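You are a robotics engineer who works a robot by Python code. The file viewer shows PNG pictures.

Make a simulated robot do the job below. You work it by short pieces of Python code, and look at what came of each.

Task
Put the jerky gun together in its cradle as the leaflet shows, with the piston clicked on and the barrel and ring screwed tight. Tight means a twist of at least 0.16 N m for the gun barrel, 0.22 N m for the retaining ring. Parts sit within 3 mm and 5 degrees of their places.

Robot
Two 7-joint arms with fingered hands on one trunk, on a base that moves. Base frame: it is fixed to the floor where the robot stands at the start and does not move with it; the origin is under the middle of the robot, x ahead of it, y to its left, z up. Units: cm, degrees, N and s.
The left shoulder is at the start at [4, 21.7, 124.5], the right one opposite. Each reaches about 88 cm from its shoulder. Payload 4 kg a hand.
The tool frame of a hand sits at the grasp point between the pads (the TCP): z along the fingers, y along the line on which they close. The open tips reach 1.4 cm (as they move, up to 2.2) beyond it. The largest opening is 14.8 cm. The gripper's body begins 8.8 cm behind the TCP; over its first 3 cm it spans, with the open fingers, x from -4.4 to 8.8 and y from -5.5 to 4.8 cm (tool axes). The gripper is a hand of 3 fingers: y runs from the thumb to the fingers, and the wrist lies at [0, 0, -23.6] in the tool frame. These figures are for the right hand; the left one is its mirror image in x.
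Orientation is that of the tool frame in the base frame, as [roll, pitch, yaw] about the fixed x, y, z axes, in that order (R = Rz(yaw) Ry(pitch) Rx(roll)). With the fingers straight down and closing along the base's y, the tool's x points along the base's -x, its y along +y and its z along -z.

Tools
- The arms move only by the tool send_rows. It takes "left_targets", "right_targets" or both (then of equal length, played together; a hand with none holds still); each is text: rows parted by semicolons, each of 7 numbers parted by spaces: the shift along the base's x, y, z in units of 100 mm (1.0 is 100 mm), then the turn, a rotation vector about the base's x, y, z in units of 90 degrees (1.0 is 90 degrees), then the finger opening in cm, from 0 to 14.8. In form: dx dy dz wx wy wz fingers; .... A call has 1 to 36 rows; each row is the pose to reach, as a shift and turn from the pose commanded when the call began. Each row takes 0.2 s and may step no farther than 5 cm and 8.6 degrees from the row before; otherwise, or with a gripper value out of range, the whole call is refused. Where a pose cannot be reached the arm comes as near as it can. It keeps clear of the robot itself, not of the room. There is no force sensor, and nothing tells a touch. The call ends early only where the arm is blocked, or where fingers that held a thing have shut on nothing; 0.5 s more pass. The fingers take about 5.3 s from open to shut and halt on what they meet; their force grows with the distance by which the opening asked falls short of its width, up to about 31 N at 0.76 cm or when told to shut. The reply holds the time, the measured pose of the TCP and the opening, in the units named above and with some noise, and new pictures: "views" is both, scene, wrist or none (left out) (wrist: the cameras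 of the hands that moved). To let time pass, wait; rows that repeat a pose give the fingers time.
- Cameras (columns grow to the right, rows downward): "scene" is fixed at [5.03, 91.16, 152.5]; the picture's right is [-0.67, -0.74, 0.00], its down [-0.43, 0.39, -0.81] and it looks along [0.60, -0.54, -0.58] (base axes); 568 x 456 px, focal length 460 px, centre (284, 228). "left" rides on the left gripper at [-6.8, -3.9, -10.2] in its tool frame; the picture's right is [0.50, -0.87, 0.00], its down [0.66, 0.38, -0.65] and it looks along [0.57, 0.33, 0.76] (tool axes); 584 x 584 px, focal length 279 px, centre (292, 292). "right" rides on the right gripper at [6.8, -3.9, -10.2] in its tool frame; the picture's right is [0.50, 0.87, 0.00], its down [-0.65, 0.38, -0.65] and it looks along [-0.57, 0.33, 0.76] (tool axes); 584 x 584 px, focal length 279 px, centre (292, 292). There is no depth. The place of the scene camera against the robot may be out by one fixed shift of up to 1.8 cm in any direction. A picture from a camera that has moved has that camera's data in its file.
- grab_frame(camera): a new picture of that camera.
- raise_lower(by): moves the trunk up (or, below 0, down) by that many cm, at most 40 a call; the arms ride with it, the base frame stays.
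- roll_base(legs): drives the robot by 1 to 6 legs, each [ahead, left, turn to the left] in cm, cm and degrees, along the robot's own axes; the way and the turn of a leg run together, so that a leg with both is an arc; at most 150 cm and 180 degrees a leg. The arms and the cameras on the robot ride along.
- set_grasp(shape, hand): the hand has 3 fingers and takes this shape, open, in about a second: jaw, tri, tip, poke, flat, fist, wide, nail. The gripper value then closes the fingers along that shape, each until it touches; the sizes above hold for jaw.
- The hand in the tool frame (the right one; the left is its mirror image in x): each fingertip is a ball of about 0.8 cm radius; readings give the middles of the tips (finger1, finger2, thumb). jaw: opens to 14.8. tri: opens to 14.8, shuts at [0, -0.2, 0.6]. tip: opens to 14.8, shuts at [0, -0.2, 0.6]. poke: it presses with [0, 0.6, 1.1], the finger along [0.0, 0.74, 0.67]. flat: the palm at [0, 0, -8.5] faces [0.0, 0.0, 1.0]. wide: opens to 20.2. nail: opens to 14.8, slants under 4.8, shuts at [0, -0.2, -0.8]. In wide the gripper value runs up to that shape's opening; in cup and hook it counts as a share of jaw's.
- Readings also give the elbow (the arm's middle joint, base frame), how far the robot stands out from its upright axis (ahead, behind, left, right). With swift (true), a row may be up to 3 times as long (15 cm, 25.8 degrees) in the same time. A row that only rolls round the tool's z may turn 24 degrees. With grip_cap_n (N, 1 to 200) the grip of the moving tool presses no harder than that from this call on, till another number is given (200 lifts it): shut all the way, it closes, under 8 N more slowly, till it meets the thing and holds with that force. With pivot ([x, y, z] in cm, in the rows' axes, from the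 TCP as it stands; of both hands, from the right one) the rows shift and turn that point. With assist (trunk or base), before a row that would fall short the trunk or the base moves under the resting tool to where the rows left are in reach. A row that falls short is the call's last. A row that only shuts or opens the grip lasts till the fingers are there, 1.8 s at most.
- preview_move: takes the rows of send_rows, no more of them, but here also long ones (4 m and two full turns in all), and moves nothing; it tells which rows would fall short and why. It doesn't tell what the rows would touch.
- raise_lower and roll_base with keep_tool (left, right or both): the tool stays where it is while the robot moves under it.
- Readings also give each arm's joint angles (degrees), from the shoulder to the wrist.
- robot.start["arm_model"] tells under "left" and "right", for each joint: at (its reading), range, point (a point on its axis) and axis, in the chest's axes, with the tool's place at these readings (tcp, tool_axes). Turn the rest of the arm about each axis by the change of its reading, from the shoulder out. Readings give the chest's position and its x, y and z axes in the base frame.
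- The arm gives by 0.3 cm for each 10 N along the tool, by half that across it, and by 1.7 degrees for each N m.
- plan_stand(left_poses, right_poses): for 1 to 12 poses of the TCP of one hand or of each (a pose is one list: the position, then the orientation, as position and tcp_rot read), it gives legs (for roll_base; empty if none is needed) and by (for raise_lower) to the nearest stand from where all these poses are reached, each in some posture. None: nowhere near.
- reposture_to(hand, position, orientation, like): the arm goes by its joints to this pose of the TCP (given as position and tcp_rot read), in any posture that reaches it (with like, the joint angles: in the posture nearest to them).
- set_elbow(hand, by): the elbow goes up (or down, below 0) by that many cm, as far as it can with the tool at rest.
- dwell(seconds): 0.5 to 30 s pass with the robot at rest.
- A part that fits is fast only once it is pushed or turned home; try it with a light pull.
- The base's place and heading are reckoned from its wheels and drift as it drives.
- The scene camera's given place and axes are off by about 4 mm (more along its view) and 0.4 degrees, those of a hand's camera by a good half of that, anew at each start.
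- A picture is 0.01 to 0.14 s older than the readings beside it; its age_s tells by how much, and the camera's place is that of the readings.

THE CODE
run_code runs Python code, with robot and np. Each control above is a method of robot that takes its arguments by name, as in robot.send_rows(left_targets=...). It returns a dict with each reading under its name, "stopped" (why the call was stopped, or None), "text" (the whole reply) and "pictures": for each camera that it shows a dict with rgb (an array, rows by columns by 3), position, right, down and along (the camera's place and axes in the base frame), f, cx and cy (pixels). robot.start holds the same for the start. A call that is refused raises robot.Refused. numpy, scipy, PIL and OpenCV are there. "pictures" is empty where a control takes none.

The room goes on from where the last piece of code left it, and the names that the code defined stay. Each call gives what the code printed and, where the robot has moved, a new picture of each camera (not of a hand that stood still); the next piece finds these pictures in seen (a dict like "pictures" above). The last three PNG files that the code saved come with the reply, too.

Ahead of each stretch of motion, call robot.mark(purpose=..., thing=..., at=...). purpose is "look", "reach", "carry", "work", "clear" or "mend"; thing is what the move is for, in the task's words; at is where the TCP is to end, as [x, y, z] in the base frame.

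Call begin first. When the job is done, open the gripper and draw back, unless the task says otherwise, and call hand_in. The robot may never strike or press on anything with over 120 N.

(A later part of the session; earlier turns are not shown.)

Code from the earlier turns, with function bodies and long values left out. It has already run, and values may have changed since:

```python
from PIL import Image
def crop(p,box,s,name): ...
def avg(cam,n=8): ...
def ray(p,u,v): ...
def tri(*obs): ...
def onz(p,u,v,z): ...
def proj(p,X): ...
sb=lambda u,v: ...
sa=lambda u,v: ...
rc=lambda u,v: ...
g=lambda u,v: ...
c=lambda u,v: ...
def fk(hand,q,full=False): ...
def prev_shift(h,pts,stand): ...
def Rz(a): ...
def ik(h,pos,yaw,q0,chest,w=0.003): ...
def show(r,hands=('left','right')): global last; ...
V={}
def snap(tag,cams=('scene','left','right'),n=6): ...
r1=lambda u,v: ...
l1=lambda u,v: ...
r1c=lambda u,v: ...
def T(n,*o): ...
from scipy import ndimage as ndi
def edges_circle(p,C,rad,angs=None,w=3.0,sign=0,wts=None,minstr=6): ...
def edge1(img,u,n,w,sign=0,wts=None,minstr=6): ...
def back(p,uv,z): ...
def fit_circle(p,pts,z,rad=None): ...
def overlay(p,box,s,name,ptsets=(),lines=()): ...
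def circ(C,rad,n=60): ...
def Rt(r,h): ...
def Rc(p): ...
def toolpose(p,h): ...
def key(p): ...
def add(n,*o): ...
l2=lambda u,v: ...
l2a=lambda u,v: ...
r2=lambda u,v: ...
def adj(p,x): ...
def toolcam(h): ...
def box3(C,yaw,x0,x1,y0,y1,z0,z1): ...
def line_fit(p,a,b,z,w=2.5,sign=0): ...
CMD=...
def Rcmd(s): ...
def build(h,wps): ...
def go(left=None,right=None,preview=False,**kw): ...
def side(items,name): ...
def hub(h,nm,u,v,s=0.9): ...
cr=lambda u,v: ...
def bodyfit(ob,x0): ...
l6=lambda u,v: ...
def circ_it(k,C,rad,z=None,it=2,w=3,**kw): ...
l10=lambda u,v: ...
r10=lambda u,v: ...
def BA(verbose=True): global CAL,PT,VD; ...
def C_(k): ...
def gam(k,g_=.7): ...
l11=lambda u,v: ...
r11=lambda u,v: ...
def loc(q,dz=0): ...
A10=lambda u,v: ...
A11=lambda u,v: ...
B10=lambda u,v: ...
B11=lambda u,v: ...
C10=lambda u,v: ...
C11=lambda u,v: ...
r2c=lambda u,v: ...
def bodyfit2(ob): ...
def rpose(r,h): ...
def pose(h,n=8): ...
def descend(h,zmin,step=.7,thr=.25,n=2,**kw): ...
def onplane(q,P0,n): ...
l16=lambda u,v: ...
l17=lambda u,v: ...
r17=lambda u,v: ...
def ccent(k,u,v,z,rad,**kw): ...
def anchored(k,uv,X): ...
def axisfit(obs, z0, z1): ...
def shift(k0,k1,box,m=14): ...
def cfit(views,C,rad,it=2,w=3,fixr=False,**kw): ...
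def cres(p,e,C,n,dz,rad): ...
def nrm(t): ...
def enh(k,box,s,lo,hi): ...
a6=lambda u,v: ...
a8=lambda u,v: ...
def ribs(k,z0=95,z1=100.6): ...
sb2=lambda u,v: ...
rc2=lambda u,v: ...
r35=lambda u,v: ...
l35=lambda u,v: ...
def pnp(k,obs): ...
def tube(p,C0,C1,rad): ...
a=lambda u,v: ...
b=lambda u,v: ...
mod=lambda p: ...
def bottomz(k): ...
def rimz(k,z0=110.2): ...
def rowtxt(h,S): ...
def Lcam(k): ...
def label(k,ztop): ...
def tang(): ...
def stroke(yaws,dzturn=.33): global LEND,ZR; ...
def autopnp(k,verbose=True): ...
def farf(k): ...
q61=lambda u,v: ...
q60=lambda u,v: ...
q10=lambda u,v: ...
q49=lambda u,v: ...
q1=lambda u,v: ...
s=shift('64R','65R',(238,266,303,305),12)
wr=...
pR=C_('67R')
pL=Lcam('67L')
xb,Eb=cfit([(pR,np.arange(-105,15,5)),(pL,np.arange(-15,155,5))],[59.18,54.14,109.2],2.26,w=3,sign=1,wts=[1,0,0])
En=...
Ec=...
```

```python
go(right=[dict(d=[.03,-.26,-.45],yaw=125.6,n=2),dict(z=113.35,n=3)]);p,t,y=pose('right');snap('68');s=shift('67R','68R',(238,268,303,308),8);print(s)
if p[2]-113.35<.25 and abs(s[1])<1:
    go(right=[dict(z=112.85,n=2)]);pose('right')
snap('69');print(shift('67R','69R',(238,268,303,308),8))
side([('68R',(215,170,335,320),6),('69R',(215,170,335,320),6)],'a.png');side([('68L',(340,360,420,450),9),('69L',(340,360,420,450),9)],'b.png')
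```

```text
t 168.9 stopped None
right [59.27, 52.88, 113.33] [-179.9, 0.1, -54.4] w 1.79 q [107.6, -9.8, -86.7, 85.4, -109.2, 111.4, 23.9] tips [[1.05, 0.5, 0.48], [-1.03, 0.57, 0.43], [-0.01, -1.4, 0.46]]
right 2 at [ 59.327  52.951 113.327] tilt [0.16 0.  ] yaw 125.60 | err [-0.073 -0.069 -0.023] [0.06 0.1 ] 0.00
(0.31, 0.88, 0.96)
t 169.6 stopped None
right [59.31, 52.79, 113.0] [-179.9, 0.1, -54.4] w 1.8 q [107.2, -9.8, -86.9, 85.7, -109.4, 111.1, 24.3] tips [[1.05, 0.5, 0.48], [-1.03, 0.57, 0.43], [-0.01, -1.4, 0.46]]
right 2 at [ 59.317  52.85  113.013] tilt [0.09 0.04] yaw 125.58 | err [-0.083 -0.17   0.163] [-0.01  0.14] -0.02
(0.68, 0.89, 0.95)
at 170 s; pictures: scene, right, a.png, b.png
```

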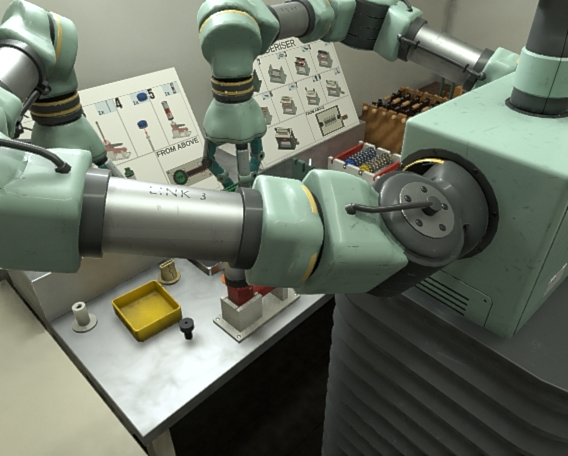

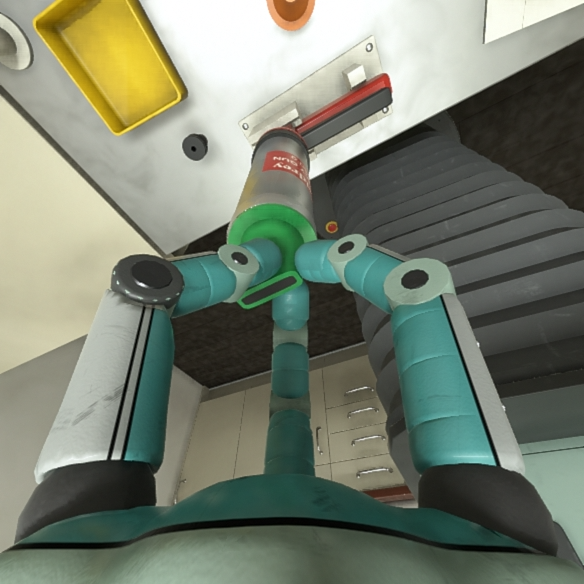

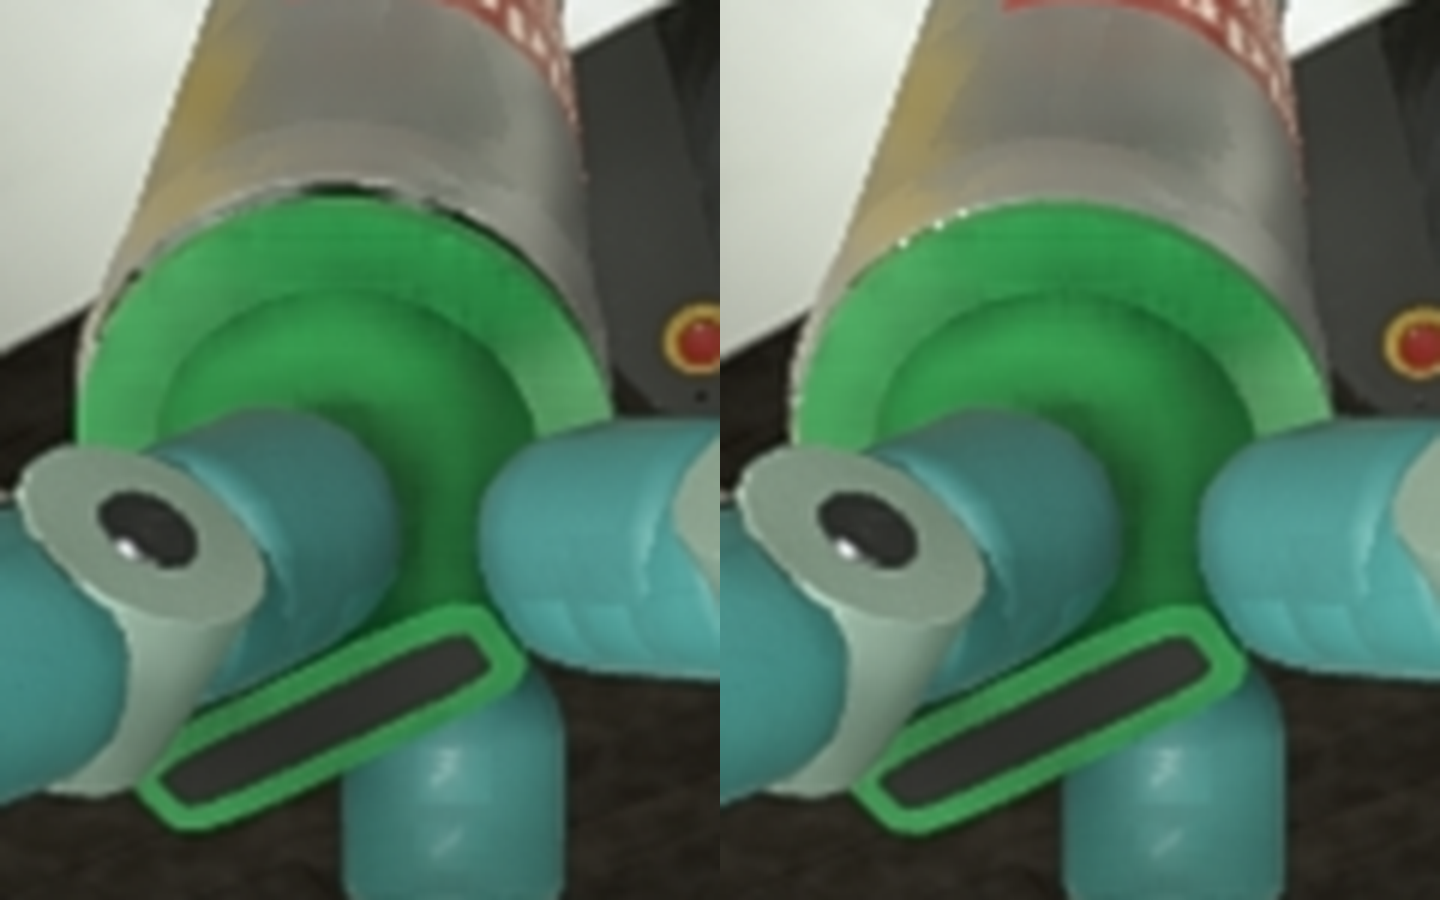

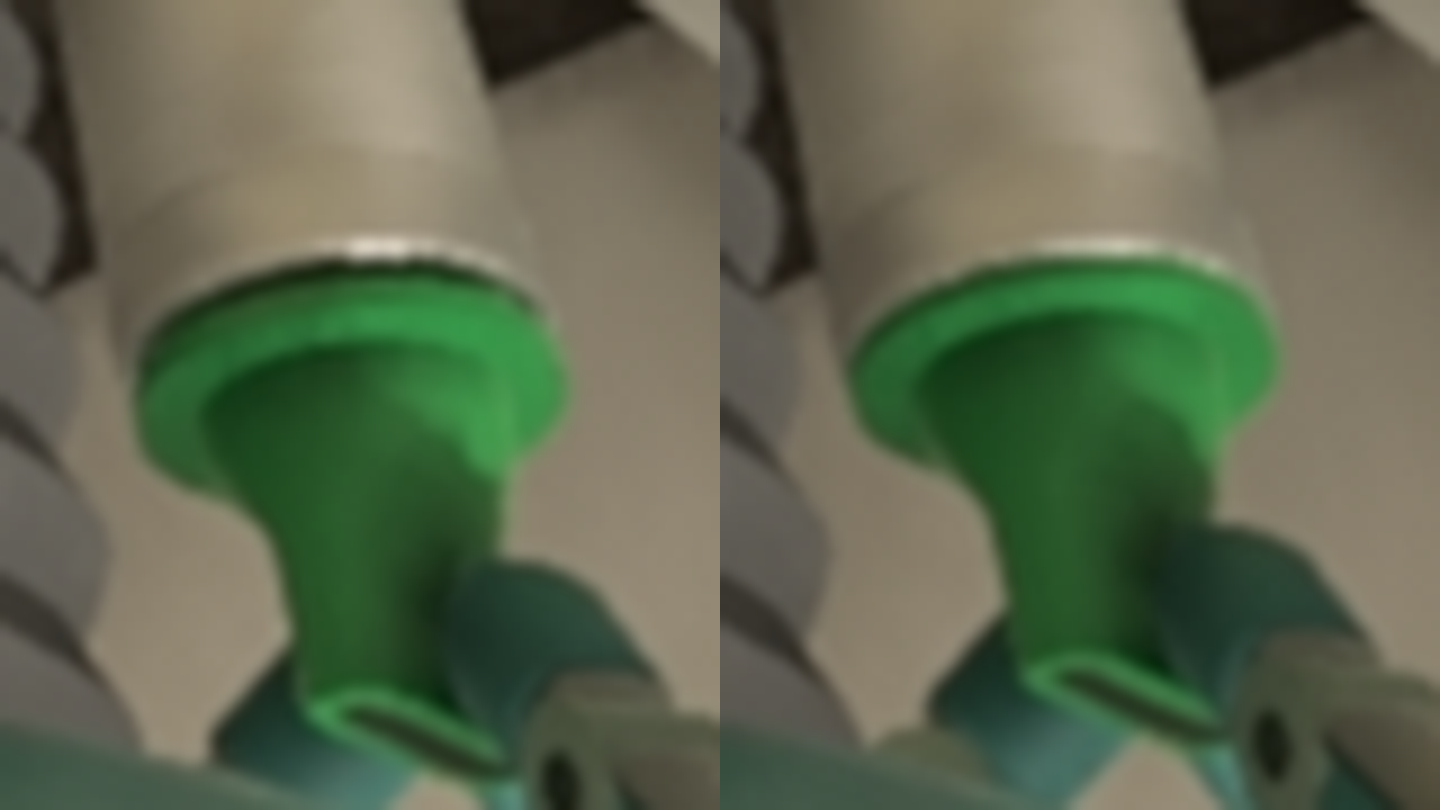

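```python
robot.mark(purpose='clear',thing='green nozzle',at=[59.3,52.9,116.5])
go(right=[dict(w=3.0,n=5),dict(z=116.6,w=4.2,n=3)]);snap('70');autopnp('70R')
robot.mark(purpose='reach',thing='retaining ring',at=[66.2,5.5,83.5])
wr=[dict(p=[60.4,46.5,116],yaw=139,w=4.8,n=2),dict(p=[62,38,112],yaw=154,w=5.4,n=2),dict(p=[65.8,11,95.5],yaw=201,w=7.2,n=7),dict(p=[66.3,6.3,90],yaw=208,n=2),dict(p=[66.32,5.62,86.2],yaw=210,n=2)]
go(right=wr,preview=True);go(right=wr);pose('right');snap('71')
side([('70R',(205,150,355,320),5),('71L',(340,360,420,450),9)],'a.png');crop(V['71R'],(200,160,380,330),6,'b.png')
```

```text
t 172.4 stopped None
right [59.3, 52.9, 116.59] [-179.9, 0.1, -54.4] w 4.17 q [111.5, -10.0, -85.5, 82.6, -106.7, 113.8, 20.7] tips [[2.5, 1.4, 0.68], [-2.57, 1.34, 0.63], [0.0, -2.85, 0.67]]
['screwC', 'screwD', 'knob']
70R pnp [ 0.09 -0.01  0.06 -0.05  0.14  0.17] [-0.1  0.2  0.  -0.   0.3 -0.3]
70R [ 59.21  52.95 116.67] [-0.11  0.27] yaw 125.61
15 rows every row is in reach
right fingertips at the last pose, as now bent (base frame): [[69.1, 5.5, 85.7], [64.7, 3.0, 85.7], [64.8, 8.0, 85.7]]
t 176.5 stopped None
right [66.24, 5.32, 86.26] [-180.0, 0.1, 29.8] w 7.16 q [87.9, 54.1, -115.1, 104.5, -119.9, 75.9, -88.6] tips [[3.84, 2.21, 0.63], [-3.78, 2.23, 0.64], [0.06, -4.46, 0.58]]
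right 2 at [66.251  5.463 86.241] tilt [-0.03  0.12] yaw 209.77 | err [-0.069 -0.157  0.041] [-0.13  0.22] -0.23
at 176 s; pictures: scene, right, a.png, b.png
```

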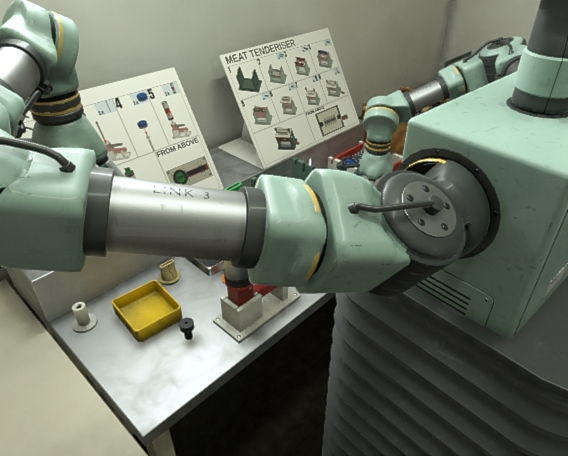

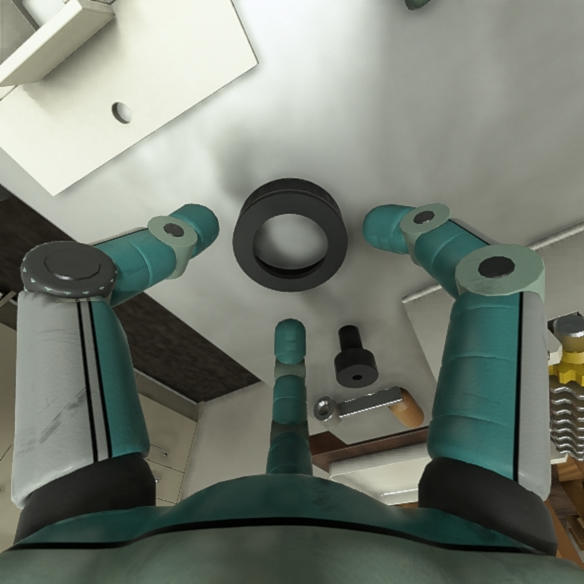

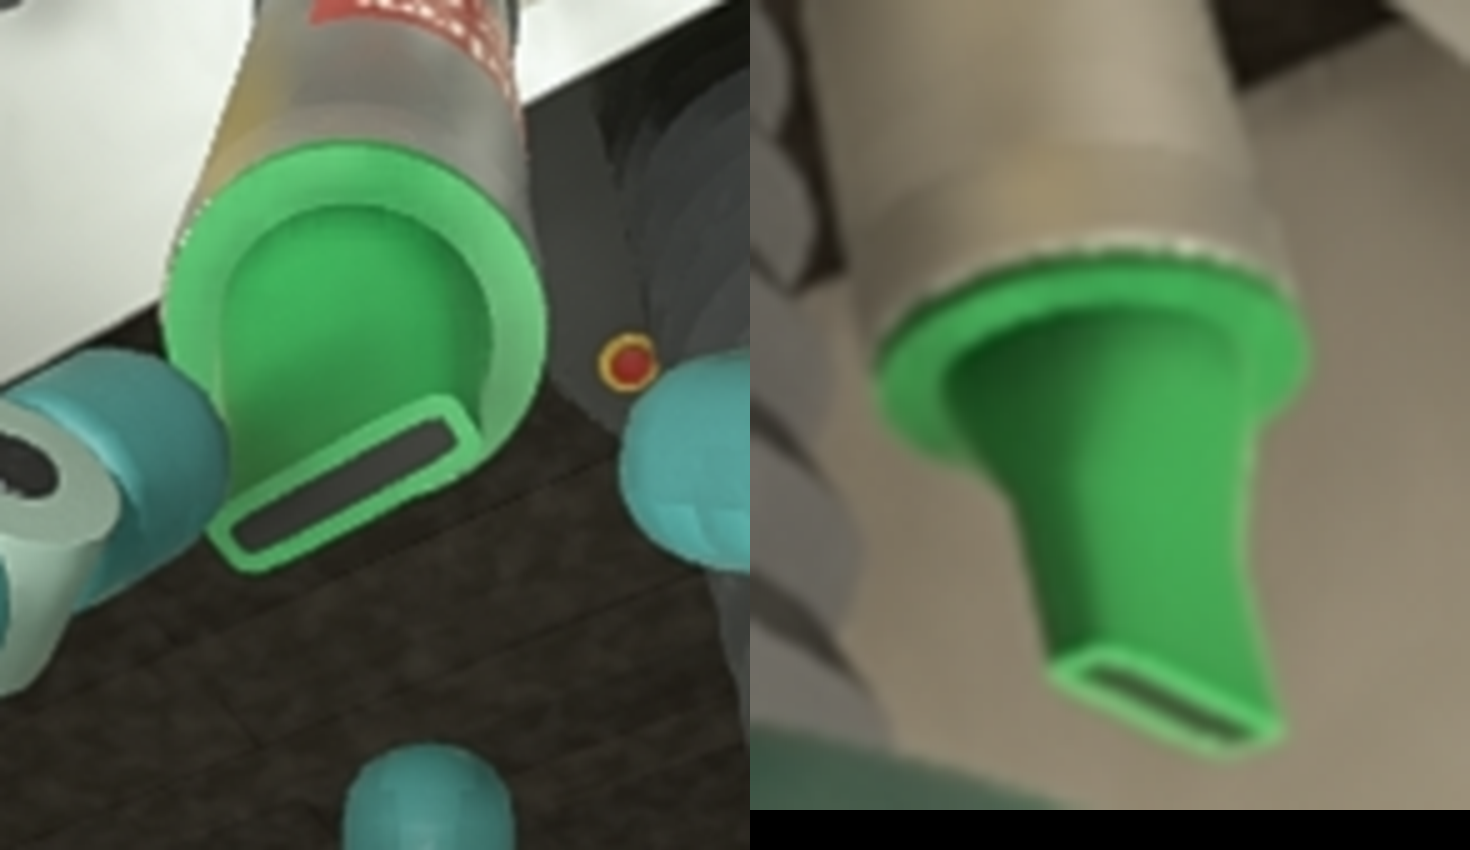

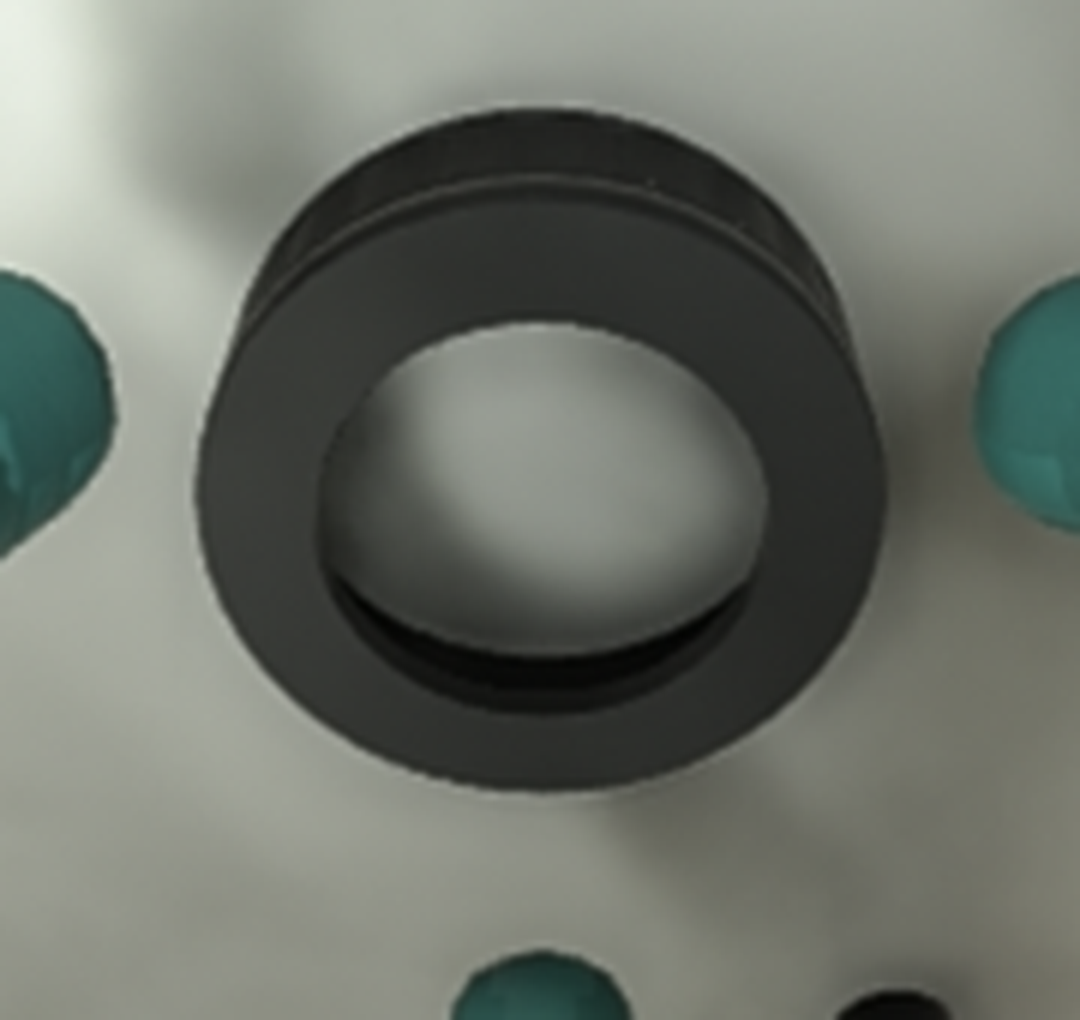

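```python
pR=C_('70R')
print('slot',line_fit(pR,(205+265/5,150+545/5),(205+440/5,150+455/5),113.05,w=2),line_fit(pR,(205+245/5,150+517/5),(205+420/5,150+425/5),113.05,w=2))
xz,_=cfit([(pR,np.arange(-110,40,5)),(Lcam('71L'),np.arange(40,150,5))],[59.1,54.0,109.45],1.78,w=3,sign=1,wts=[.5,.7,.5],minstr=3)
tp=toolpose(V['71R'],'right')[0];print(tp)
for z in[83.6,83.75,83.9]:
    print(z,circ_it('71R',[66.2,5.5,z],2.95,sign=1,w=4,angs=np.arange(135,345,5))[1],circ_it('35R',[66.2,5.5,z],2.95,sign=1,w=2,angs=np.arange(80,270,5))[1],circ_it('71R',[66.2,5.5,z],1.93,sign=-1,w=4,angs=np.arange(-10,130,5))[1])
for z in[81.8,82.0]: print(z,circ_it('71R',[66.2,5.5,z],3.0,sign=1,w=4,angs=np.arange(0,120,4))[1])
```

```text
slot (array([58.789, 54.06 ]), np.float64(7.0), 0.008, 25) (array([59.316, 54.093]), np.float64(6.97), 0.007, 25)
circle [ 59.153  54.037 109.529   1.79 ] [30, 22] 0.008
[66.26268375  5.60667852 86.22114924]
83.6 (array([66.202,  5.559,  3.015]), 0.004, 42) (array([66.109,  5.509,  2.956]), 0.012, 38) (array([66.23 ,  5.554,  1.977]), 0.007, 25)
83.75 (array([66.252,  5.639,  2.98 ]), 0.004, 42) (array([66.231,  5.489,  2.942]), 0.011, 38) (array([66.29 ,  5.644,  1.94 ]), 0.008, 26)
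83.9 (array([66.301,  5.718,  2.944]), 0.005, 42) (array([66.356,  5.464,  2.924]), 0.011, 38) (array([66.523,  5.78 ,  1.737]), 0.014, 18)
81.8 (array([66.25 ,  5.625,  2.985]), 0.002, 30)
82.0 (array([66.306,  5.719,  2.943]), 0.002, 30)
at 176 s; pictures: none, as the robot has not moved
```

```python
go(right=[dict(d=[0,.03,0],z=83.5,w=6.7,n=4),dict(w=5.1,n=5),dict(n=1)],grip_cap_n=12);pose('right');snap('72',('right',))
ft=np.array(last['right_fingertips']);rr=np.linalg.norm(ft[:,:2],axis=1);print(rr)
crop(V['72R'],(190,170,390,350),5,'b.png')
wr=[dict(z=84.5,n=1),dict(p=[66.2,6.2,88.5],yaw=216,n=1),dict(p=[64.8,15,103],yaw=246,n=4),dict(p=[62,35,115],yaw=284,n=6),dict(p=[59.9,50,117.2],yaw=298,n=4),dict(p=[59.27,54.16,115.8],yaw=302,n=3)]
go(right=wr,preview=True)
```

```text
t 179.3 stopped None
right [66.18, 5.57, 83.69] [-180.0, 0.1, 29.8] w 5.55 q [84.3, 53.0, -115.1, 102.3, -121.0, 72.9, -87.4] tips [[3.04, 1.7, 0.49], [-3.04, 1.63, 0.45], [0.0, -3.51, 0.5]]
right 2 at [66.238  5.603 83.709] tilt [0.04 0.08] yaw 209.81 | err [-0.082 -0.047  0.209] [-0.06  0.18] -0.19
[3.48304465 3.44942024 3.51      ]
19 rows every row is in reach
right fingertips at the last pose, as now bent (base frame): [[59.0, 57.4, 115.4], [62.2, 52.4, 115.4], [56.2, 52.1, 115.4]]
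at 179 s; pictures: scene, right, b.png
```

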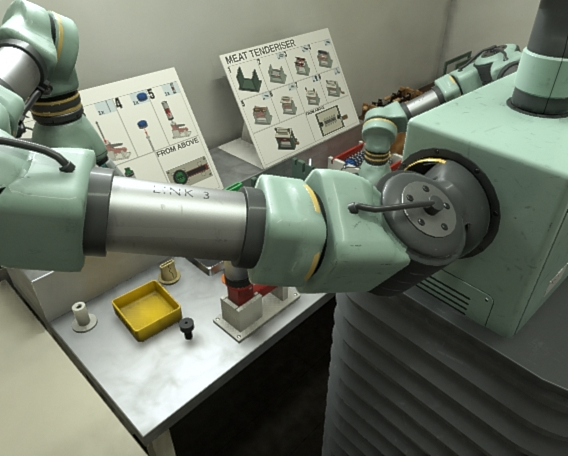

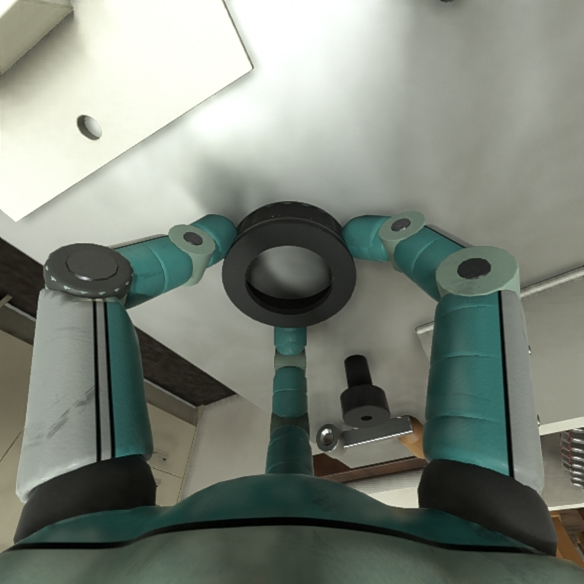

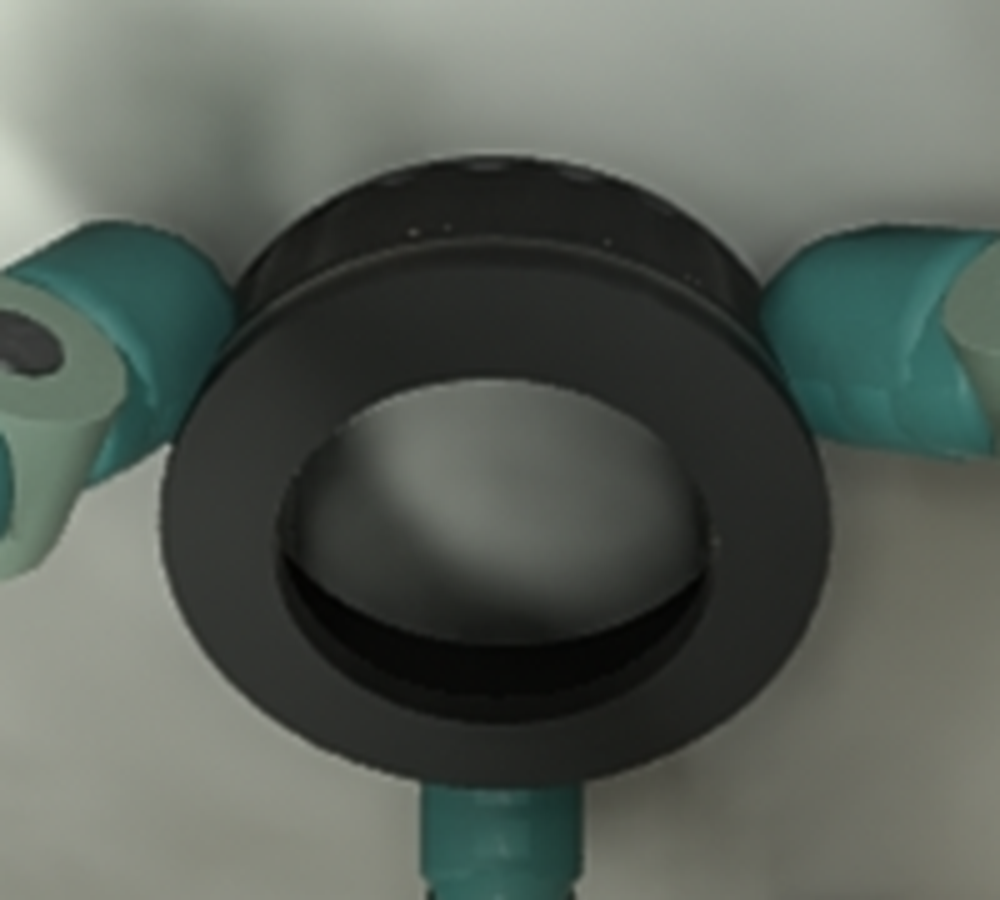

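```python
print(wr); print(CMD); print(pose('right'))
import inspect
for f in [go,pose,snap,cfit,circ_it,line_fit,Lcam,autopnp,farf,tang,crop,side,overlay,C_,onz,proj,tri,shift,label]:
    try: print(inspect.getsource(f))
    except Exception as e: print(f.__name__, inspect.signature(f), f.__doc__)
```

```text
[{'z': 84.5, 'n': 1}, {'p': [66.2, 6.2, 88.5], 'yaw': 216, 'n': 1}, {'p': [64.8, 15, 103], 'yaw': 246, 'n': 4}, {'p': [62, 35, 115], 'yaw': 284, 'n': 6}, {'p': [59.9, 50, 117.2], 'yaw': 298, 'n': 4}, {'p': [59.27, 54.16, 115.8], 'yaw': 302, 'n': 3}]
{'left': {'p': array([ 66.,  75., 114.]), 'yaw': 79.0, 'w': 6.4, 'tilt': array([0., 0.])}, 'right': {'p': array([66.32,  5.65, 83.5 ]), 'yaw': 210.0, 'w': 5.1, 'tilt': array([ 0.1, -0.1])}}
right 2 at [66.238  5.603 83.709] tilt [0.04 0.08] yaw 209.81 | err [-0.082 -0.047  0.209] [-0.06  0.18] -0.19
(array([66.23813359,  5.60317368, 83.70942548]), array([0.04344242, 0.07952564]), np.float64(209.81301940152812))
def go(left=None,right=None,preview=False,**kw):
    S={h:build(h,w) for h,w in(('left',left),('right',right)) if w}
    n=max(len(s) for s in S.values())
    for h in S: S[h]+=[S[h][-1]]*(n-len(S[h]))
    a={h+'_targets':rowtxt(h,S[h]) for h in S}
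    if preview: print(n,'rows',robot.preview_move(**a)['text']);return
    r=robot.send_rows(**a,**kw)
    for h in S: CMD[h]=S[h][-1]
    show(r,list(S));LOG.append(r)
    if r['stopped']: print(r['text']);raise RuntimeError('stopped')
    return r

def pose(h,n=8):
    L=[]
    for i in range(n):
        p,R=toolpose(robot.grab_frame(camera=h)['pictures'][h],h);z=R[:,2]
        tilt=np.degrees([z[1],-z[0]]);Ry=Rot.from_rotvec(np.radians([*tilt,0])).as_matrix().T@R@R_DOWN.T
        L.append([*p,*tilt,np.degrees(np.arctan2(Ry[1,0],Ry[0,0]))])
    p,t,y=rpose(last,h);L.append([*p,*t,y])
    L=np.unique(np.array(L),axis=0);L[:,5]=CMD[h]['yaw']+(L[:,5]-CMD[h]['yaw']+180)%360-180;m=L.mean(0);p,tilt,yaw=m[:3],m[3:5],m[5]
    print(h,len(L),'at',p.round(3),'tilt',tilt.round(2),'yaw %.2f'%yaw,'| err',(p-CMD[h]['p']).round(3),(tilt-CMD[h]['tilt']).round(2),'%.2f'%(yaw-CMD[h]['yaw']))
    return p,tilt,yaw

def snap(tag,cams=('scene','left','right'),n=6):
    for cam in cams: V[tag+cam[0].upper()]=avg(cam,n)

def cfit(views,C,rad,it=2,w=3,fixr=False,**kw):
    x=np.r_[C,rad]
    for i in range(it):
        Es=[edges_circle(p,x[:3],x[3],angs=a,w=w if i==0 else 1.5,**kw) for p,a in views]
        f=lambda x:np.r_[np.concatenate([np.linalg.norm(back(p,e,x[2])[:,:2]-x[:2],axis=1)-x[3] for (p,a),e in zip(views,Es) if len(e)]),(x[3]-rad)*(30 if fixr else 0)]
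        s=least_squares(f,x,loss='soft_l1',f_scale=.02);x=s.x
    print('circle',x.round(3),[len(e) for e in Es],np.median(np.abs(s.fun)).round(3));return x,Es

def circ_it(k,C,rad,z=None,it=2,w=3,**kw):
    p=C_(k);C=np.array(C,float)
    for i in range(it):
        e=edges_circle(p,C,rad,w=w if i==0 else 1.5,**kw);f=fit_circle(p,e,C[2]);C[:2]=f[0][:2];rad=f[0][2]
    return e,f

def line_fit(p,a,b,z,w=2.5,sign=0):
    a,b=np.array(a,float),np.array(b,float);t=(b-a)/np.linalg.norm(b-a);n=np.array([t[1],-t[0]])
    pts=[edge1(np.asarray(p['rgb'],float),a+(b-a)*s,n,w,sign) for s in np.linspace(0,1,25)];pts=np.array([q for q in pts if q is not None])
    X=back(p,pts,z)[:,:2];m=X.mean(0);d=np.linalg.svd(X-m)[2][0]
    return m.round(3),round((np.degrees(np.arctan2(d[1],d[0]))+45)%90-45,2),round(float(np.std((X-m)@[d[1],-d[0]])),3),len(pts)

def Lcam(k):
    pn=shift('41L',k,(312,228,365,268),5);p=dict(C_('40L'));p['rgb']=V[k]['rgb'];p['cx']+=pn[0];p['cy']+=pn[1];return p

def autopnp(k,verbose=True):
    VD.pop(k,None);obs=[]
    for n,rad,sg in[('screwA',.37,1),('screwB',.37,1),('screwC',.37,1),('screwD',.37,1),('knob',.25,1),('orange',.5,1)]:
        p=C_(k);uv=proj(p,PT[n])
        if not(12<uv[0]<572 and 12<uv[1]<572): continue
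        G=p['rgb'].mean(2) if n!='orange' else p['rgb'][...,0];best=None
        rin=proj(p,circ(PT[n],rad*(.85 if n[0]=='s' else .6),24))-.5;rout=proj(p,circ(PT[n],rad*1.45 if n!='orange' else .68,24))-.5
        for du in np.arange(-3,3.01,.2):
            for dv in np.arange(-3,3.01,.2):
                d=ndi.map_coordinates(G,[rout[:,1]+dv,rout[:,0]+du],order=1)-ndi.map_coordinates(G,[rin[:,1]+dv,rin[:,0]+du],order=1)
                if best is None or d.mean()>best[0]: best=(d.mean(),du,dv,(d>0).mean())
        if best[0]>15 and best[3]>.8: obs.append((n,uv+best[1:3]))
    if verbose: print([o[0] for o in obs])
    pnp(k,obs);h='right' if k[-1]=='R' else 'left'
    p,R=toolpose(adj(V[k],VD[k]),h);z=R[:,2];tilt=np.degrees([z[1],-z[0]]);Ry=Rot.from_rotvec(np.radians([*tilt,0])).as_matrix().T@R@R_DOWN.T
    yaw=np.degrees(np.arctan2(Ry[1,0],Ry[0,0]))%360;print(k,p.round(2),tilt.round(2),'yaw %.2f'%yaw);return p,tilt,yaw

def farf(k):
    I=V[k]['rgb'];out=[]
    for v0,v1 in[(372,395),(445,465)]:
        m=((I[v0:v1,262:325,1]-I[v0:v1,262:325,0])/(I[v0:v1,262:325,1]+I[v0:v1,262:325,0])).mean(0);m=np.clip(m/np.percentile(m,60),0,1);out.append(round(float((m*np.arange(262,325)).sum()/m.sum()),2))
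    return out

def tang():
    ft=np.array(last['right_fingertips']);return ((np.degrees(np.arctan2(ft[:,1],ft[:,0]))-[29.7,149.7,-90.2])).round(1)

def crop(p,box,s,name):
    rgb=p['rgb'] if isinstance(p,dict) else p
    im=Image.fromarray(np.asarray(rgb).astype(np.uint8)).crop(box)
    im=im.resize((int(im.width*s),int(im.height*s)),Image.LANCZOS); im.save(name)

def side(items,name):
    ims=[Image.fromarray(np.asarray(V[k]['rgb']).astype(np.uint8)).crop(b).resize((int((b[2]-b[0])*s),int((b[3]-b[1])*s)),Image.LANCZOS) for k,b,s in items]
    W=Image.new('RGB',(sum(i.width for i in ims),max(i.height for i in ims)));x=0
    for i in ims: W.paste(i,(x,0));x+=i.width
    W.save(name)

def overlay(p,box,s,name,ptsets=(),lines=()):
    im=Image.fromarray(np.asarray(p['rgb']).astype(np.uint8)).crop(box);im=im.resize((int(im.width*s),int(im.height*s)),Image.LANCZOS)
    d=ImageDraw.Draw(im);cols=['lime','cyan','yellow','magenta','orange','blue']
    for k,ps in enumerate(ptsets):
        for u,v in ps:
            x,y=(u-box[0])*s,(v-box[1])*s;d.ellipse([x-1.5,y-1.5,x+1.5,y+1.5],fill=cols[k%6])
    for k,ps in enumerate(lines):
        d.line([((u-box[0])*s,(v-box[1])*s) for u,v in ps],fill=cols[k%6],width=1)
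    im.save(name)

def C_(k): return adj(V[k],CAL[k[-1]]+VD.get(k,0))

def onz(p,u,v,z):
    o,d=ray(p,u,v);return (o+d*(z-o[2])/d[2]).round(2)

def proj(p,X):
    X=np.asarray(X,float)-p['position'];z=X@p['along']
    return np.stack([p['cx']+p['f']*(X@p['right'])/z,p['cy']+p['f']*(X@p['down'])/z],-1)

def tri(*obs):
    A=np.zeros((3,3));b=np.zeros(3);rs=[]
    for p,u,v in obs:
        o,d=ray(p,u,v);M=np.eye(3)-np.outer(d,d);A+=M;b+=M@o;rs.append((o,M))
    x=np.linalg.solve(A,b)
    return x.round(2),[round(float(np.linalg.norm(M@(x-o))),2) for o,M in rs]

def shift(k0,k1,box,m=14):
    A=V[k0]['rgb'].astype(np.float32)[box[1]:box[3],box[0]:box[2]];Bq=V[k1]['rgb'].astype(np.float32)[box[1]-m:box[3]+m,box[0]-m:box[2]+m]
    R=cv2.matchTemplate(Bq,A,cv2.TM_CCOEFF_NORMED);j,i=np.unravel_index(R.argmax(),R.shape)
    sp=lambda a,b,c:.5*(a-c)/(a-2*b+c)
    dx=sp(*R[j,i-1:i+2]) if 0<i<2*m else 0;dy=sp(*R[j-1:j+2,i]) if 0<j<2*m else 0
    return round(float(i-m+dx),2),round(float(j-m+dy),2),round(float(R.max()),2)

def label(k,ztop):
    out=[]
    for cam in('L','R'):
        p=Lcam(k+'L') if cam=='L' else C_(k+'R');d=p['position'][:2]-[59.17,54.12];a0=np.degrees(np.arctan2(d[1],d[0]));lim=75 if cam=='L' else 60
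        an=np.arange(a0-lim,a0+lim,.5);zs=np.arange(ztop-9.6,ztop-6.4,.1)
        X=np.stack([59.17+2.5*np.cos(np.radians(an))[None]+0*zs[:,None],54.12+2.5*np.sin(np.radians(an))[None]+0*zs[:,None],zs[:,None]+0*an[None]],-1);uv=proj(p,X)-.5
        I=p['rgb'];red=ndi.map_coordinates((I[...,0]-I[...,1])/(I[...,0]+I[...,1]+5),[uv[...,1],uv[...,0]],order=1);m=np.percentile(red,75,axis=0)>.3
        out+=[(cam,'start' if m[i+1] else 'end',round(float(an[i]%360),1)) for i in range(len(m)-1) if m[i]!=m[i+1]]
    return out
at 179 s; pictures: none, as the robot has not moved
```

```python
robot.mark(purpose='carry',thing='retaining ring',at=[59.15,54.05,110.7])
go(right=wr)
pose('right');snap('73')
side([('73L',(290,300,480,490),4),('73R',(150,170,450,470),2.53)],'a.png')
```

```text
t 184.4 stopped None
right [59.27, 53.87, 115.82] [180.0, 0.3, 121.9] w 5.53 q [118.8, -11.9, -95.7, 81.0, -91.6, 100.8, -153.3] tips [[2.88, 1.72, 0.55], [-3.04, 1.63, 0.45], [0.0, -3.51, 0.5]]
right 2 at [ 59.23   53.984 115.884] tilt [-0.2  -0.15] yaw 301.88 | err [-0.04  -0.176  0.084] [-0.3  -0.05] -0.12
at 184 s; pictures: scene, right, a.png
```

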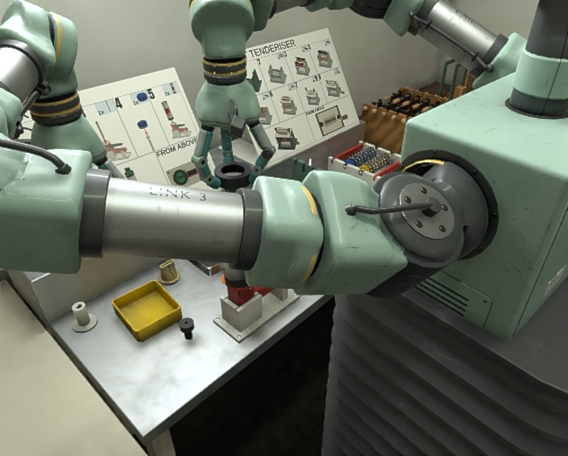

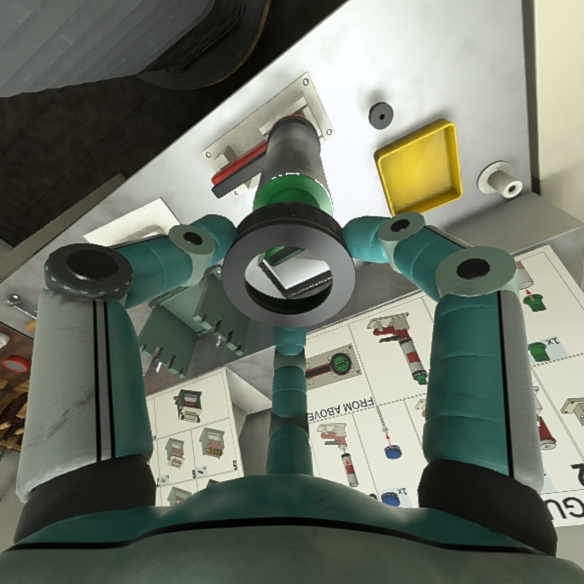

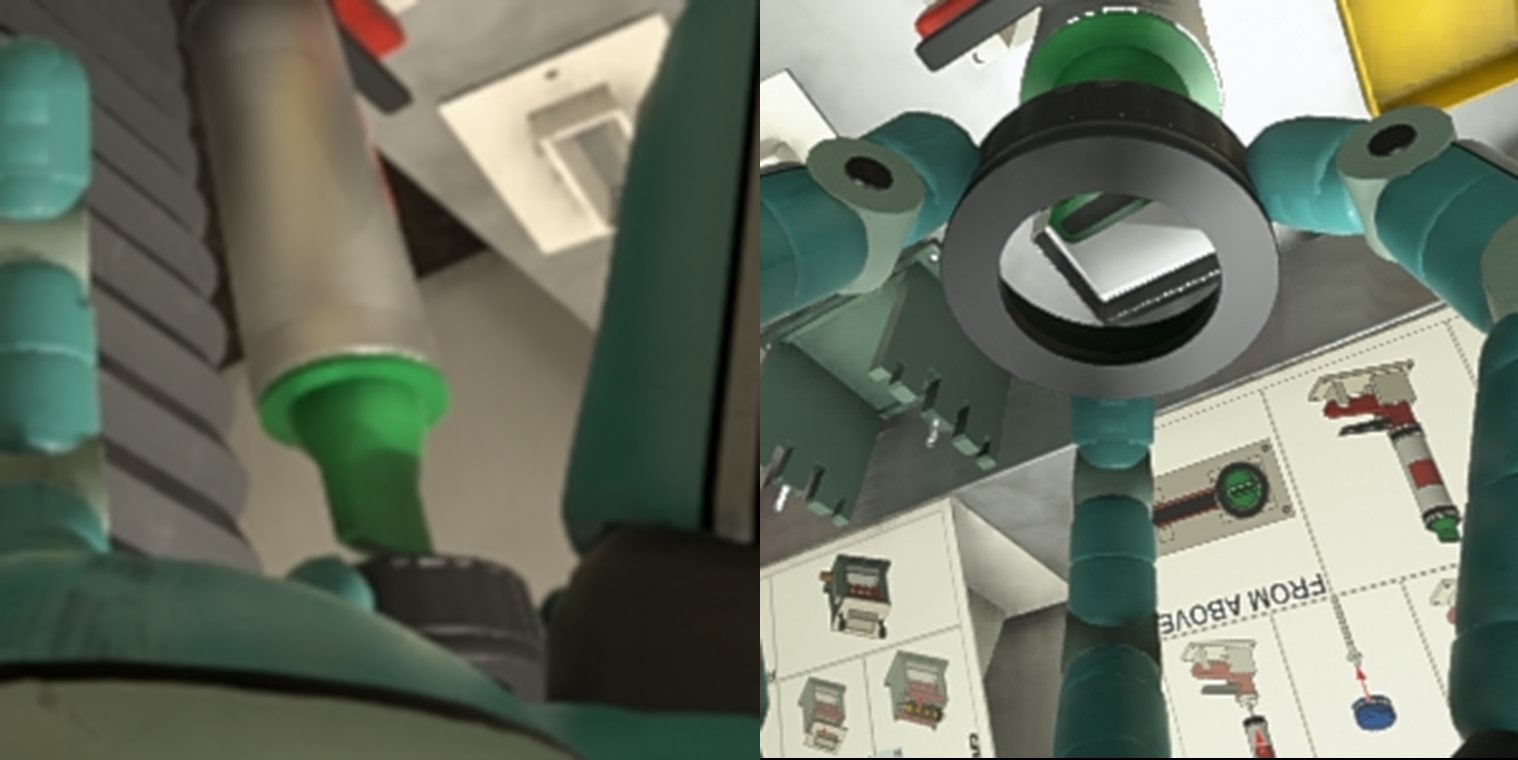

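```python
pp=autopnp('73R')
p=C_('73R')
for zt in (115.9,116.0,116.1):
    e,f=circ_it('73R',[59.2,54.0,zt],2.97,angs=np.arange(0,360,4));print('outer',zt,f)
    e2,f2=circ_it('73R',[59.2,54.0,zt],1.94,angs=np.arange(0,360,4));print('inner',zt,f2)
e3,f3=circ_it('73R',[59.15,54.05,109.5],2.5,angs=np.arange(70,235,3));print('flange',f3)
overlay(p,(200,150,380,340),5,'a.png',[e,e2,e3],[proj(p,circ([59.15,54.05,109.5],2.5,60))])
```

```text
['screwA', 'screwB', 'screwC', 'screwD', 'knob']
73R pnp [-0.04 -0.01  0.11 -0.06 -0.05 -0.01] [-0.1  0.2  0.3 -0.   0.2 -0.3 -0.1  0.  -0.4  0.1]
73R [ 59.23  54.02 115.87] [-0.22 -0.18] yaw 301.84
outer 115.9 (array([59.325, 53.888,  3.064]), 0.018, 50)
inner 115.9 (array([59.231, 53.973,  1.933]), 0.016, 46)
outer 116.0 (array([59.321, 53.922,  3.07 ]), 0.026, 78)
inner 116.0 (array([59.39 , 53.872,  2.01 ]), 0.007, 84)
outer 116.1 (array([59.324, 53.915,  2.986]), 0.01, 87)
inner 116.1 (array([59.319, 53.912,  1.989]), 0.007, 83)
flange (array([59.216, 54.087,  2.48 ]), 0.018, 52)
at 184 s; pictures: a.png
```

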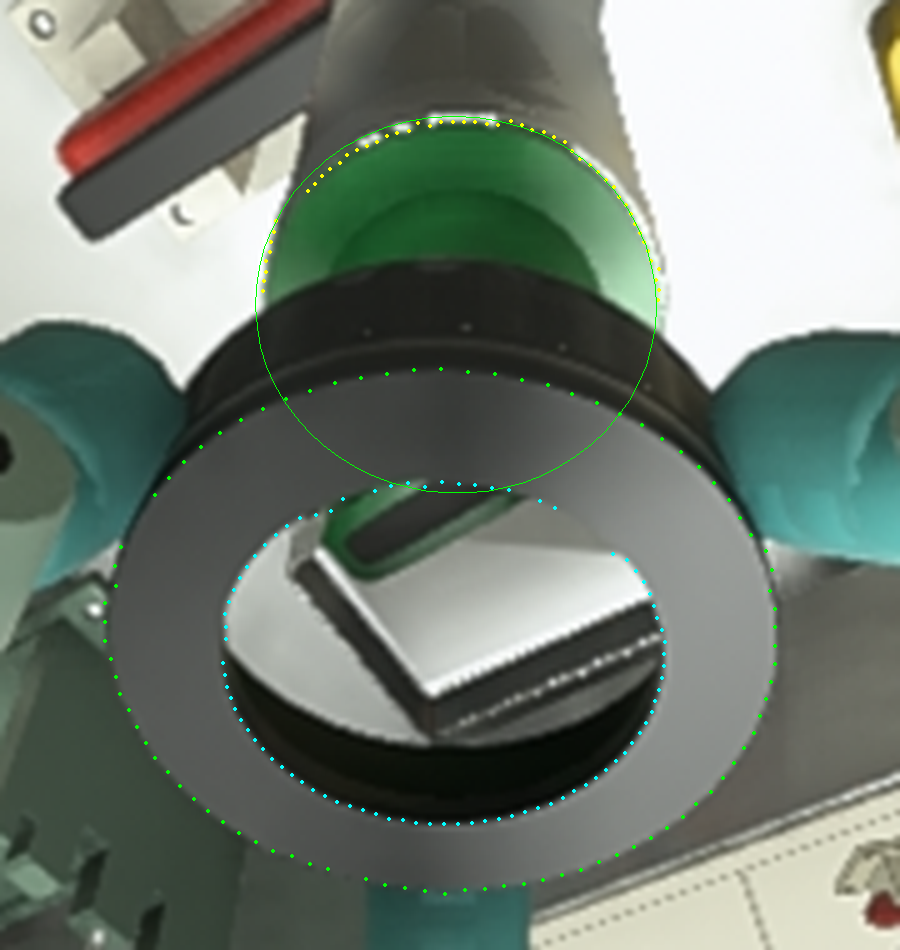

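```python
go(right=[dict(p=[59.21,54.24,114.8],n=1),dict(p=[59.21,54.24,111.7],n=4)])
pose('right');snap('74',('left','right'))
pp=autopnp('74R');p=C_('74R')
for dz in (.2,.3,.4):
    zt=pp[0][2]+dz
    e,f=circ_it('74R',[59.2,54.05,zt],2.97,angs=np.arange(0,360,4),it=3);e2,f2=circ_it('74R',[*f[0][:2],zt],1.97,angs=np.arange(0,360,4));print(round(zt,2),f,f2)
side([('74L',(290,300,480,490),4),('74R',(150,170,450,470),2.53)],'a.png')
```

```text
t 185.9 stopped None
right [59.06, 53.97, 111.86] [180.0, 0.3, 121.9] w 5.51 q [114.7, -12.2, -97.6, 84.1, -93.9, 96.6, -148.8] tips [[2.97, 1.78, 0.63], [-3.04, 1.63, 0.45], [0.0, -3.51, 0.5]]
right 2 at [ 59.121  54.073 111.79 ] tilt [-0.21 -0.16] yaw 301.89 | err [-0.089 -0.167  0.09 ] [-0.31 -0.06] -0.11
['screwA', 'screwB', 'screwD', 'knob']
74R pnp [-0.06 -0.02  0.05 -0.   -0.08 -0.05] [-0.1  0.   0.2 -0.1  0.1 -0.1 -0.3  0.1]
74R [ 59.16  54.1  111.67] [-0.25 -0.12] yaw 301.87
111.87 (array([59.274, 54.002,  3.007]), 0.009, 80) (array([59.267, 54.003,  1.985]), 0.006, 78)
111.97 (array([59.202, 54.043,  2.977]), 0.008, 80) (array([59.196, 54.043,  1.965]), 0.006, 79)
112.07 (array([59.131, 54.083,  2.946]), 0.009, 80) (array([59.125, 54.084,  1.945]), 0.005, 80)
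at 186 s; pictures: scene, right, a.png
```

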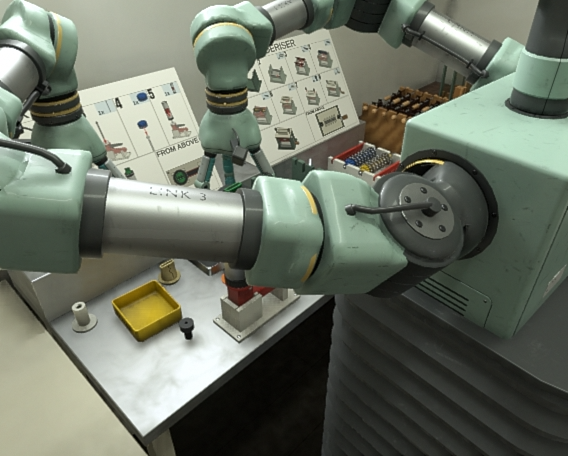

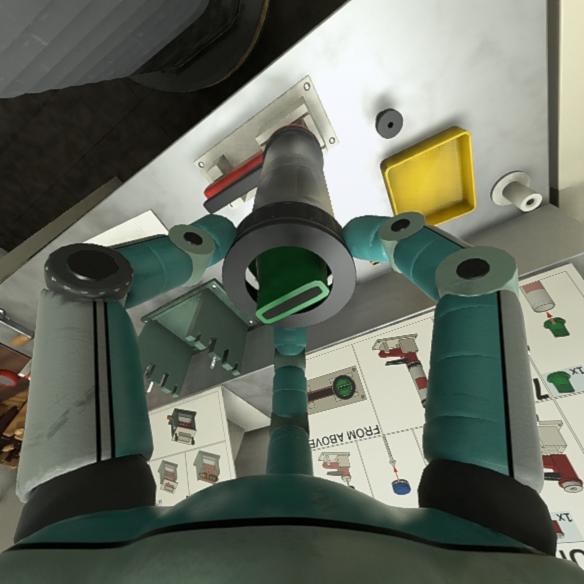

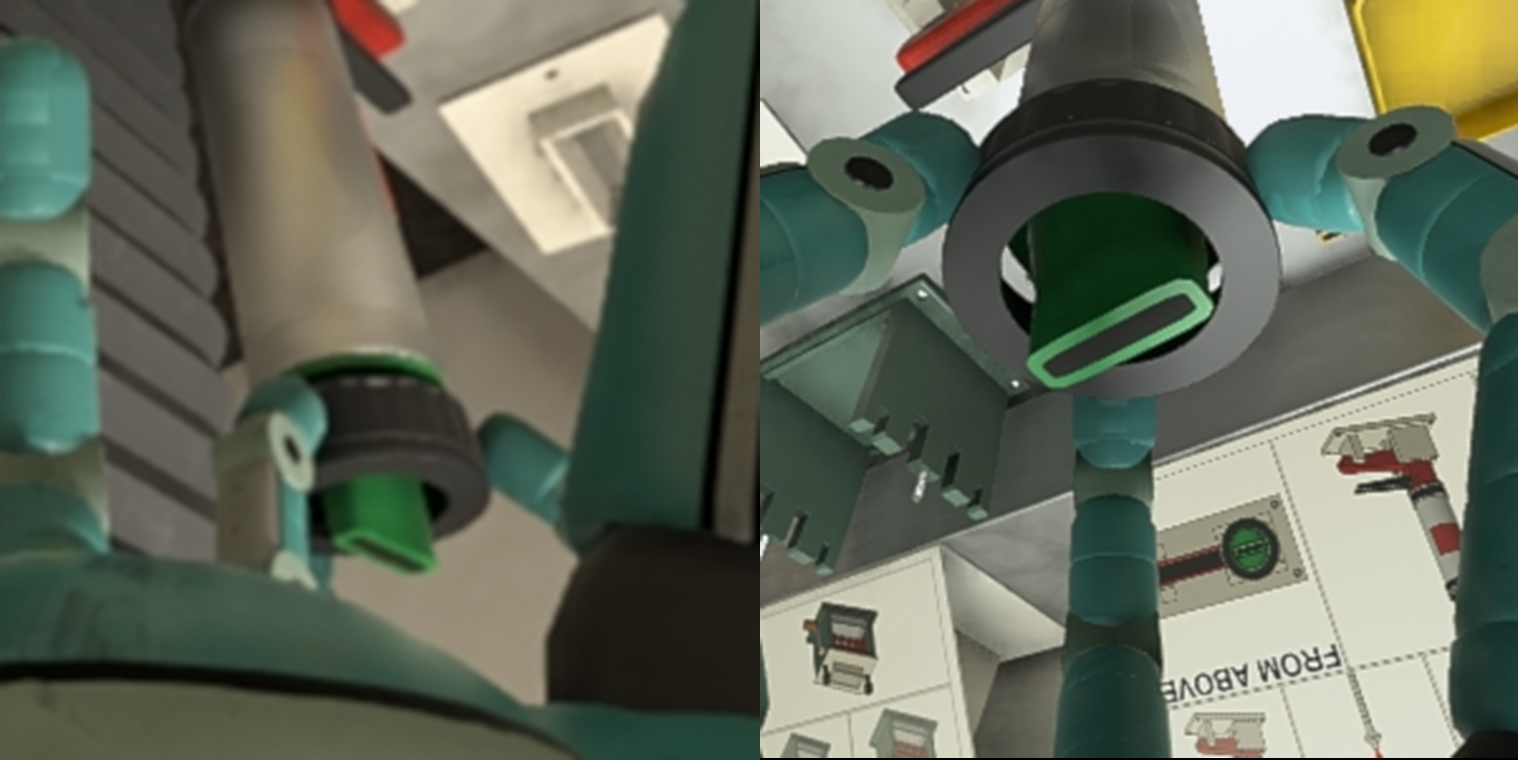

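```python
def rect(p,z,c=(59.15,54.05),R=3.4,st=.01):
    g=np.arange(-R,R,st);X=np.stack([c[0]+g[None]+0*g[:,None],c[1]-g[:,None]+0*g[None],z+0*g[None]*g[:,None]],-1);uv=proj(p,X)-.5
    return np.stack([ndi.map_coordinates(np.asarray(p['rgb'],float)[...,i],[uv[...,1],uv[...,0]],order=3) for i in range(3)],-1).clip(0,255),X
def slot(k,z=113.05,save=None):
    p=Lcam(k) if k[-1]=='L' else C_(k);I,X=rect(p,z)
    if save: Image.fromarray(I.astype(np.uint8)).save(save)
    G=np.asarray(p['rgb'],float)[...,1]
    def sc(x):
        d=np.array([np.cos(np.radians(x[2])),np.sin(np.radians(x[2])),0]);n=np.array([-d[1],d[0],0]);c=np.array([x[0],x[1],z])
        s=np.linspace(-1.1,1.1,40)[:,None];t=np.linspace(-.12,.12,6)[:,None]
        f=lambda P:ndi.map_coordinates(G,(proj(p,P)-.5).T[::-1],order=1).mean()
        return -sum(f(c+s*d+sg*(x[3]+.06)*n)-f(c+s*d+sg*(x[3]-.06)*n)+.3*(f(c+t*n+sg*(x[4]+.06)*d)-f(c+t*n+sg*(x[4]-.06)*d)) for sg in(1,-1))
    from scipy.optimize import minimize
    st=sorted([[59.15+a,54.05+b,h,.22,1.45] for a in np.arange(-.3,.31,.1) for b in(-.2,0,.2) for h in range(75,116,5)],key=sc)[:3]
    r=min([minimize(sc,x,method='Nelder-Mead',options=dict(initial_simplex=np.array(x)+np.r_[np.zeros((1,5)),np.diag([.05,.05,2,.03,.05])])) for x in st],key=lambda r:r.fun)
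    print(k,'slot',r.x.round(2),round(r.fun,1));return r.x
slot('74R',save='a.png');slot('74L',save='b.png')
```

```text
74R slot [59.43 54.04 97.14  0.27  1.47] -254.2
74L slot [59.03 53.75 97.46  0.23  1.38] -62.1
at 186 s; pictures: a.png, b.png
```

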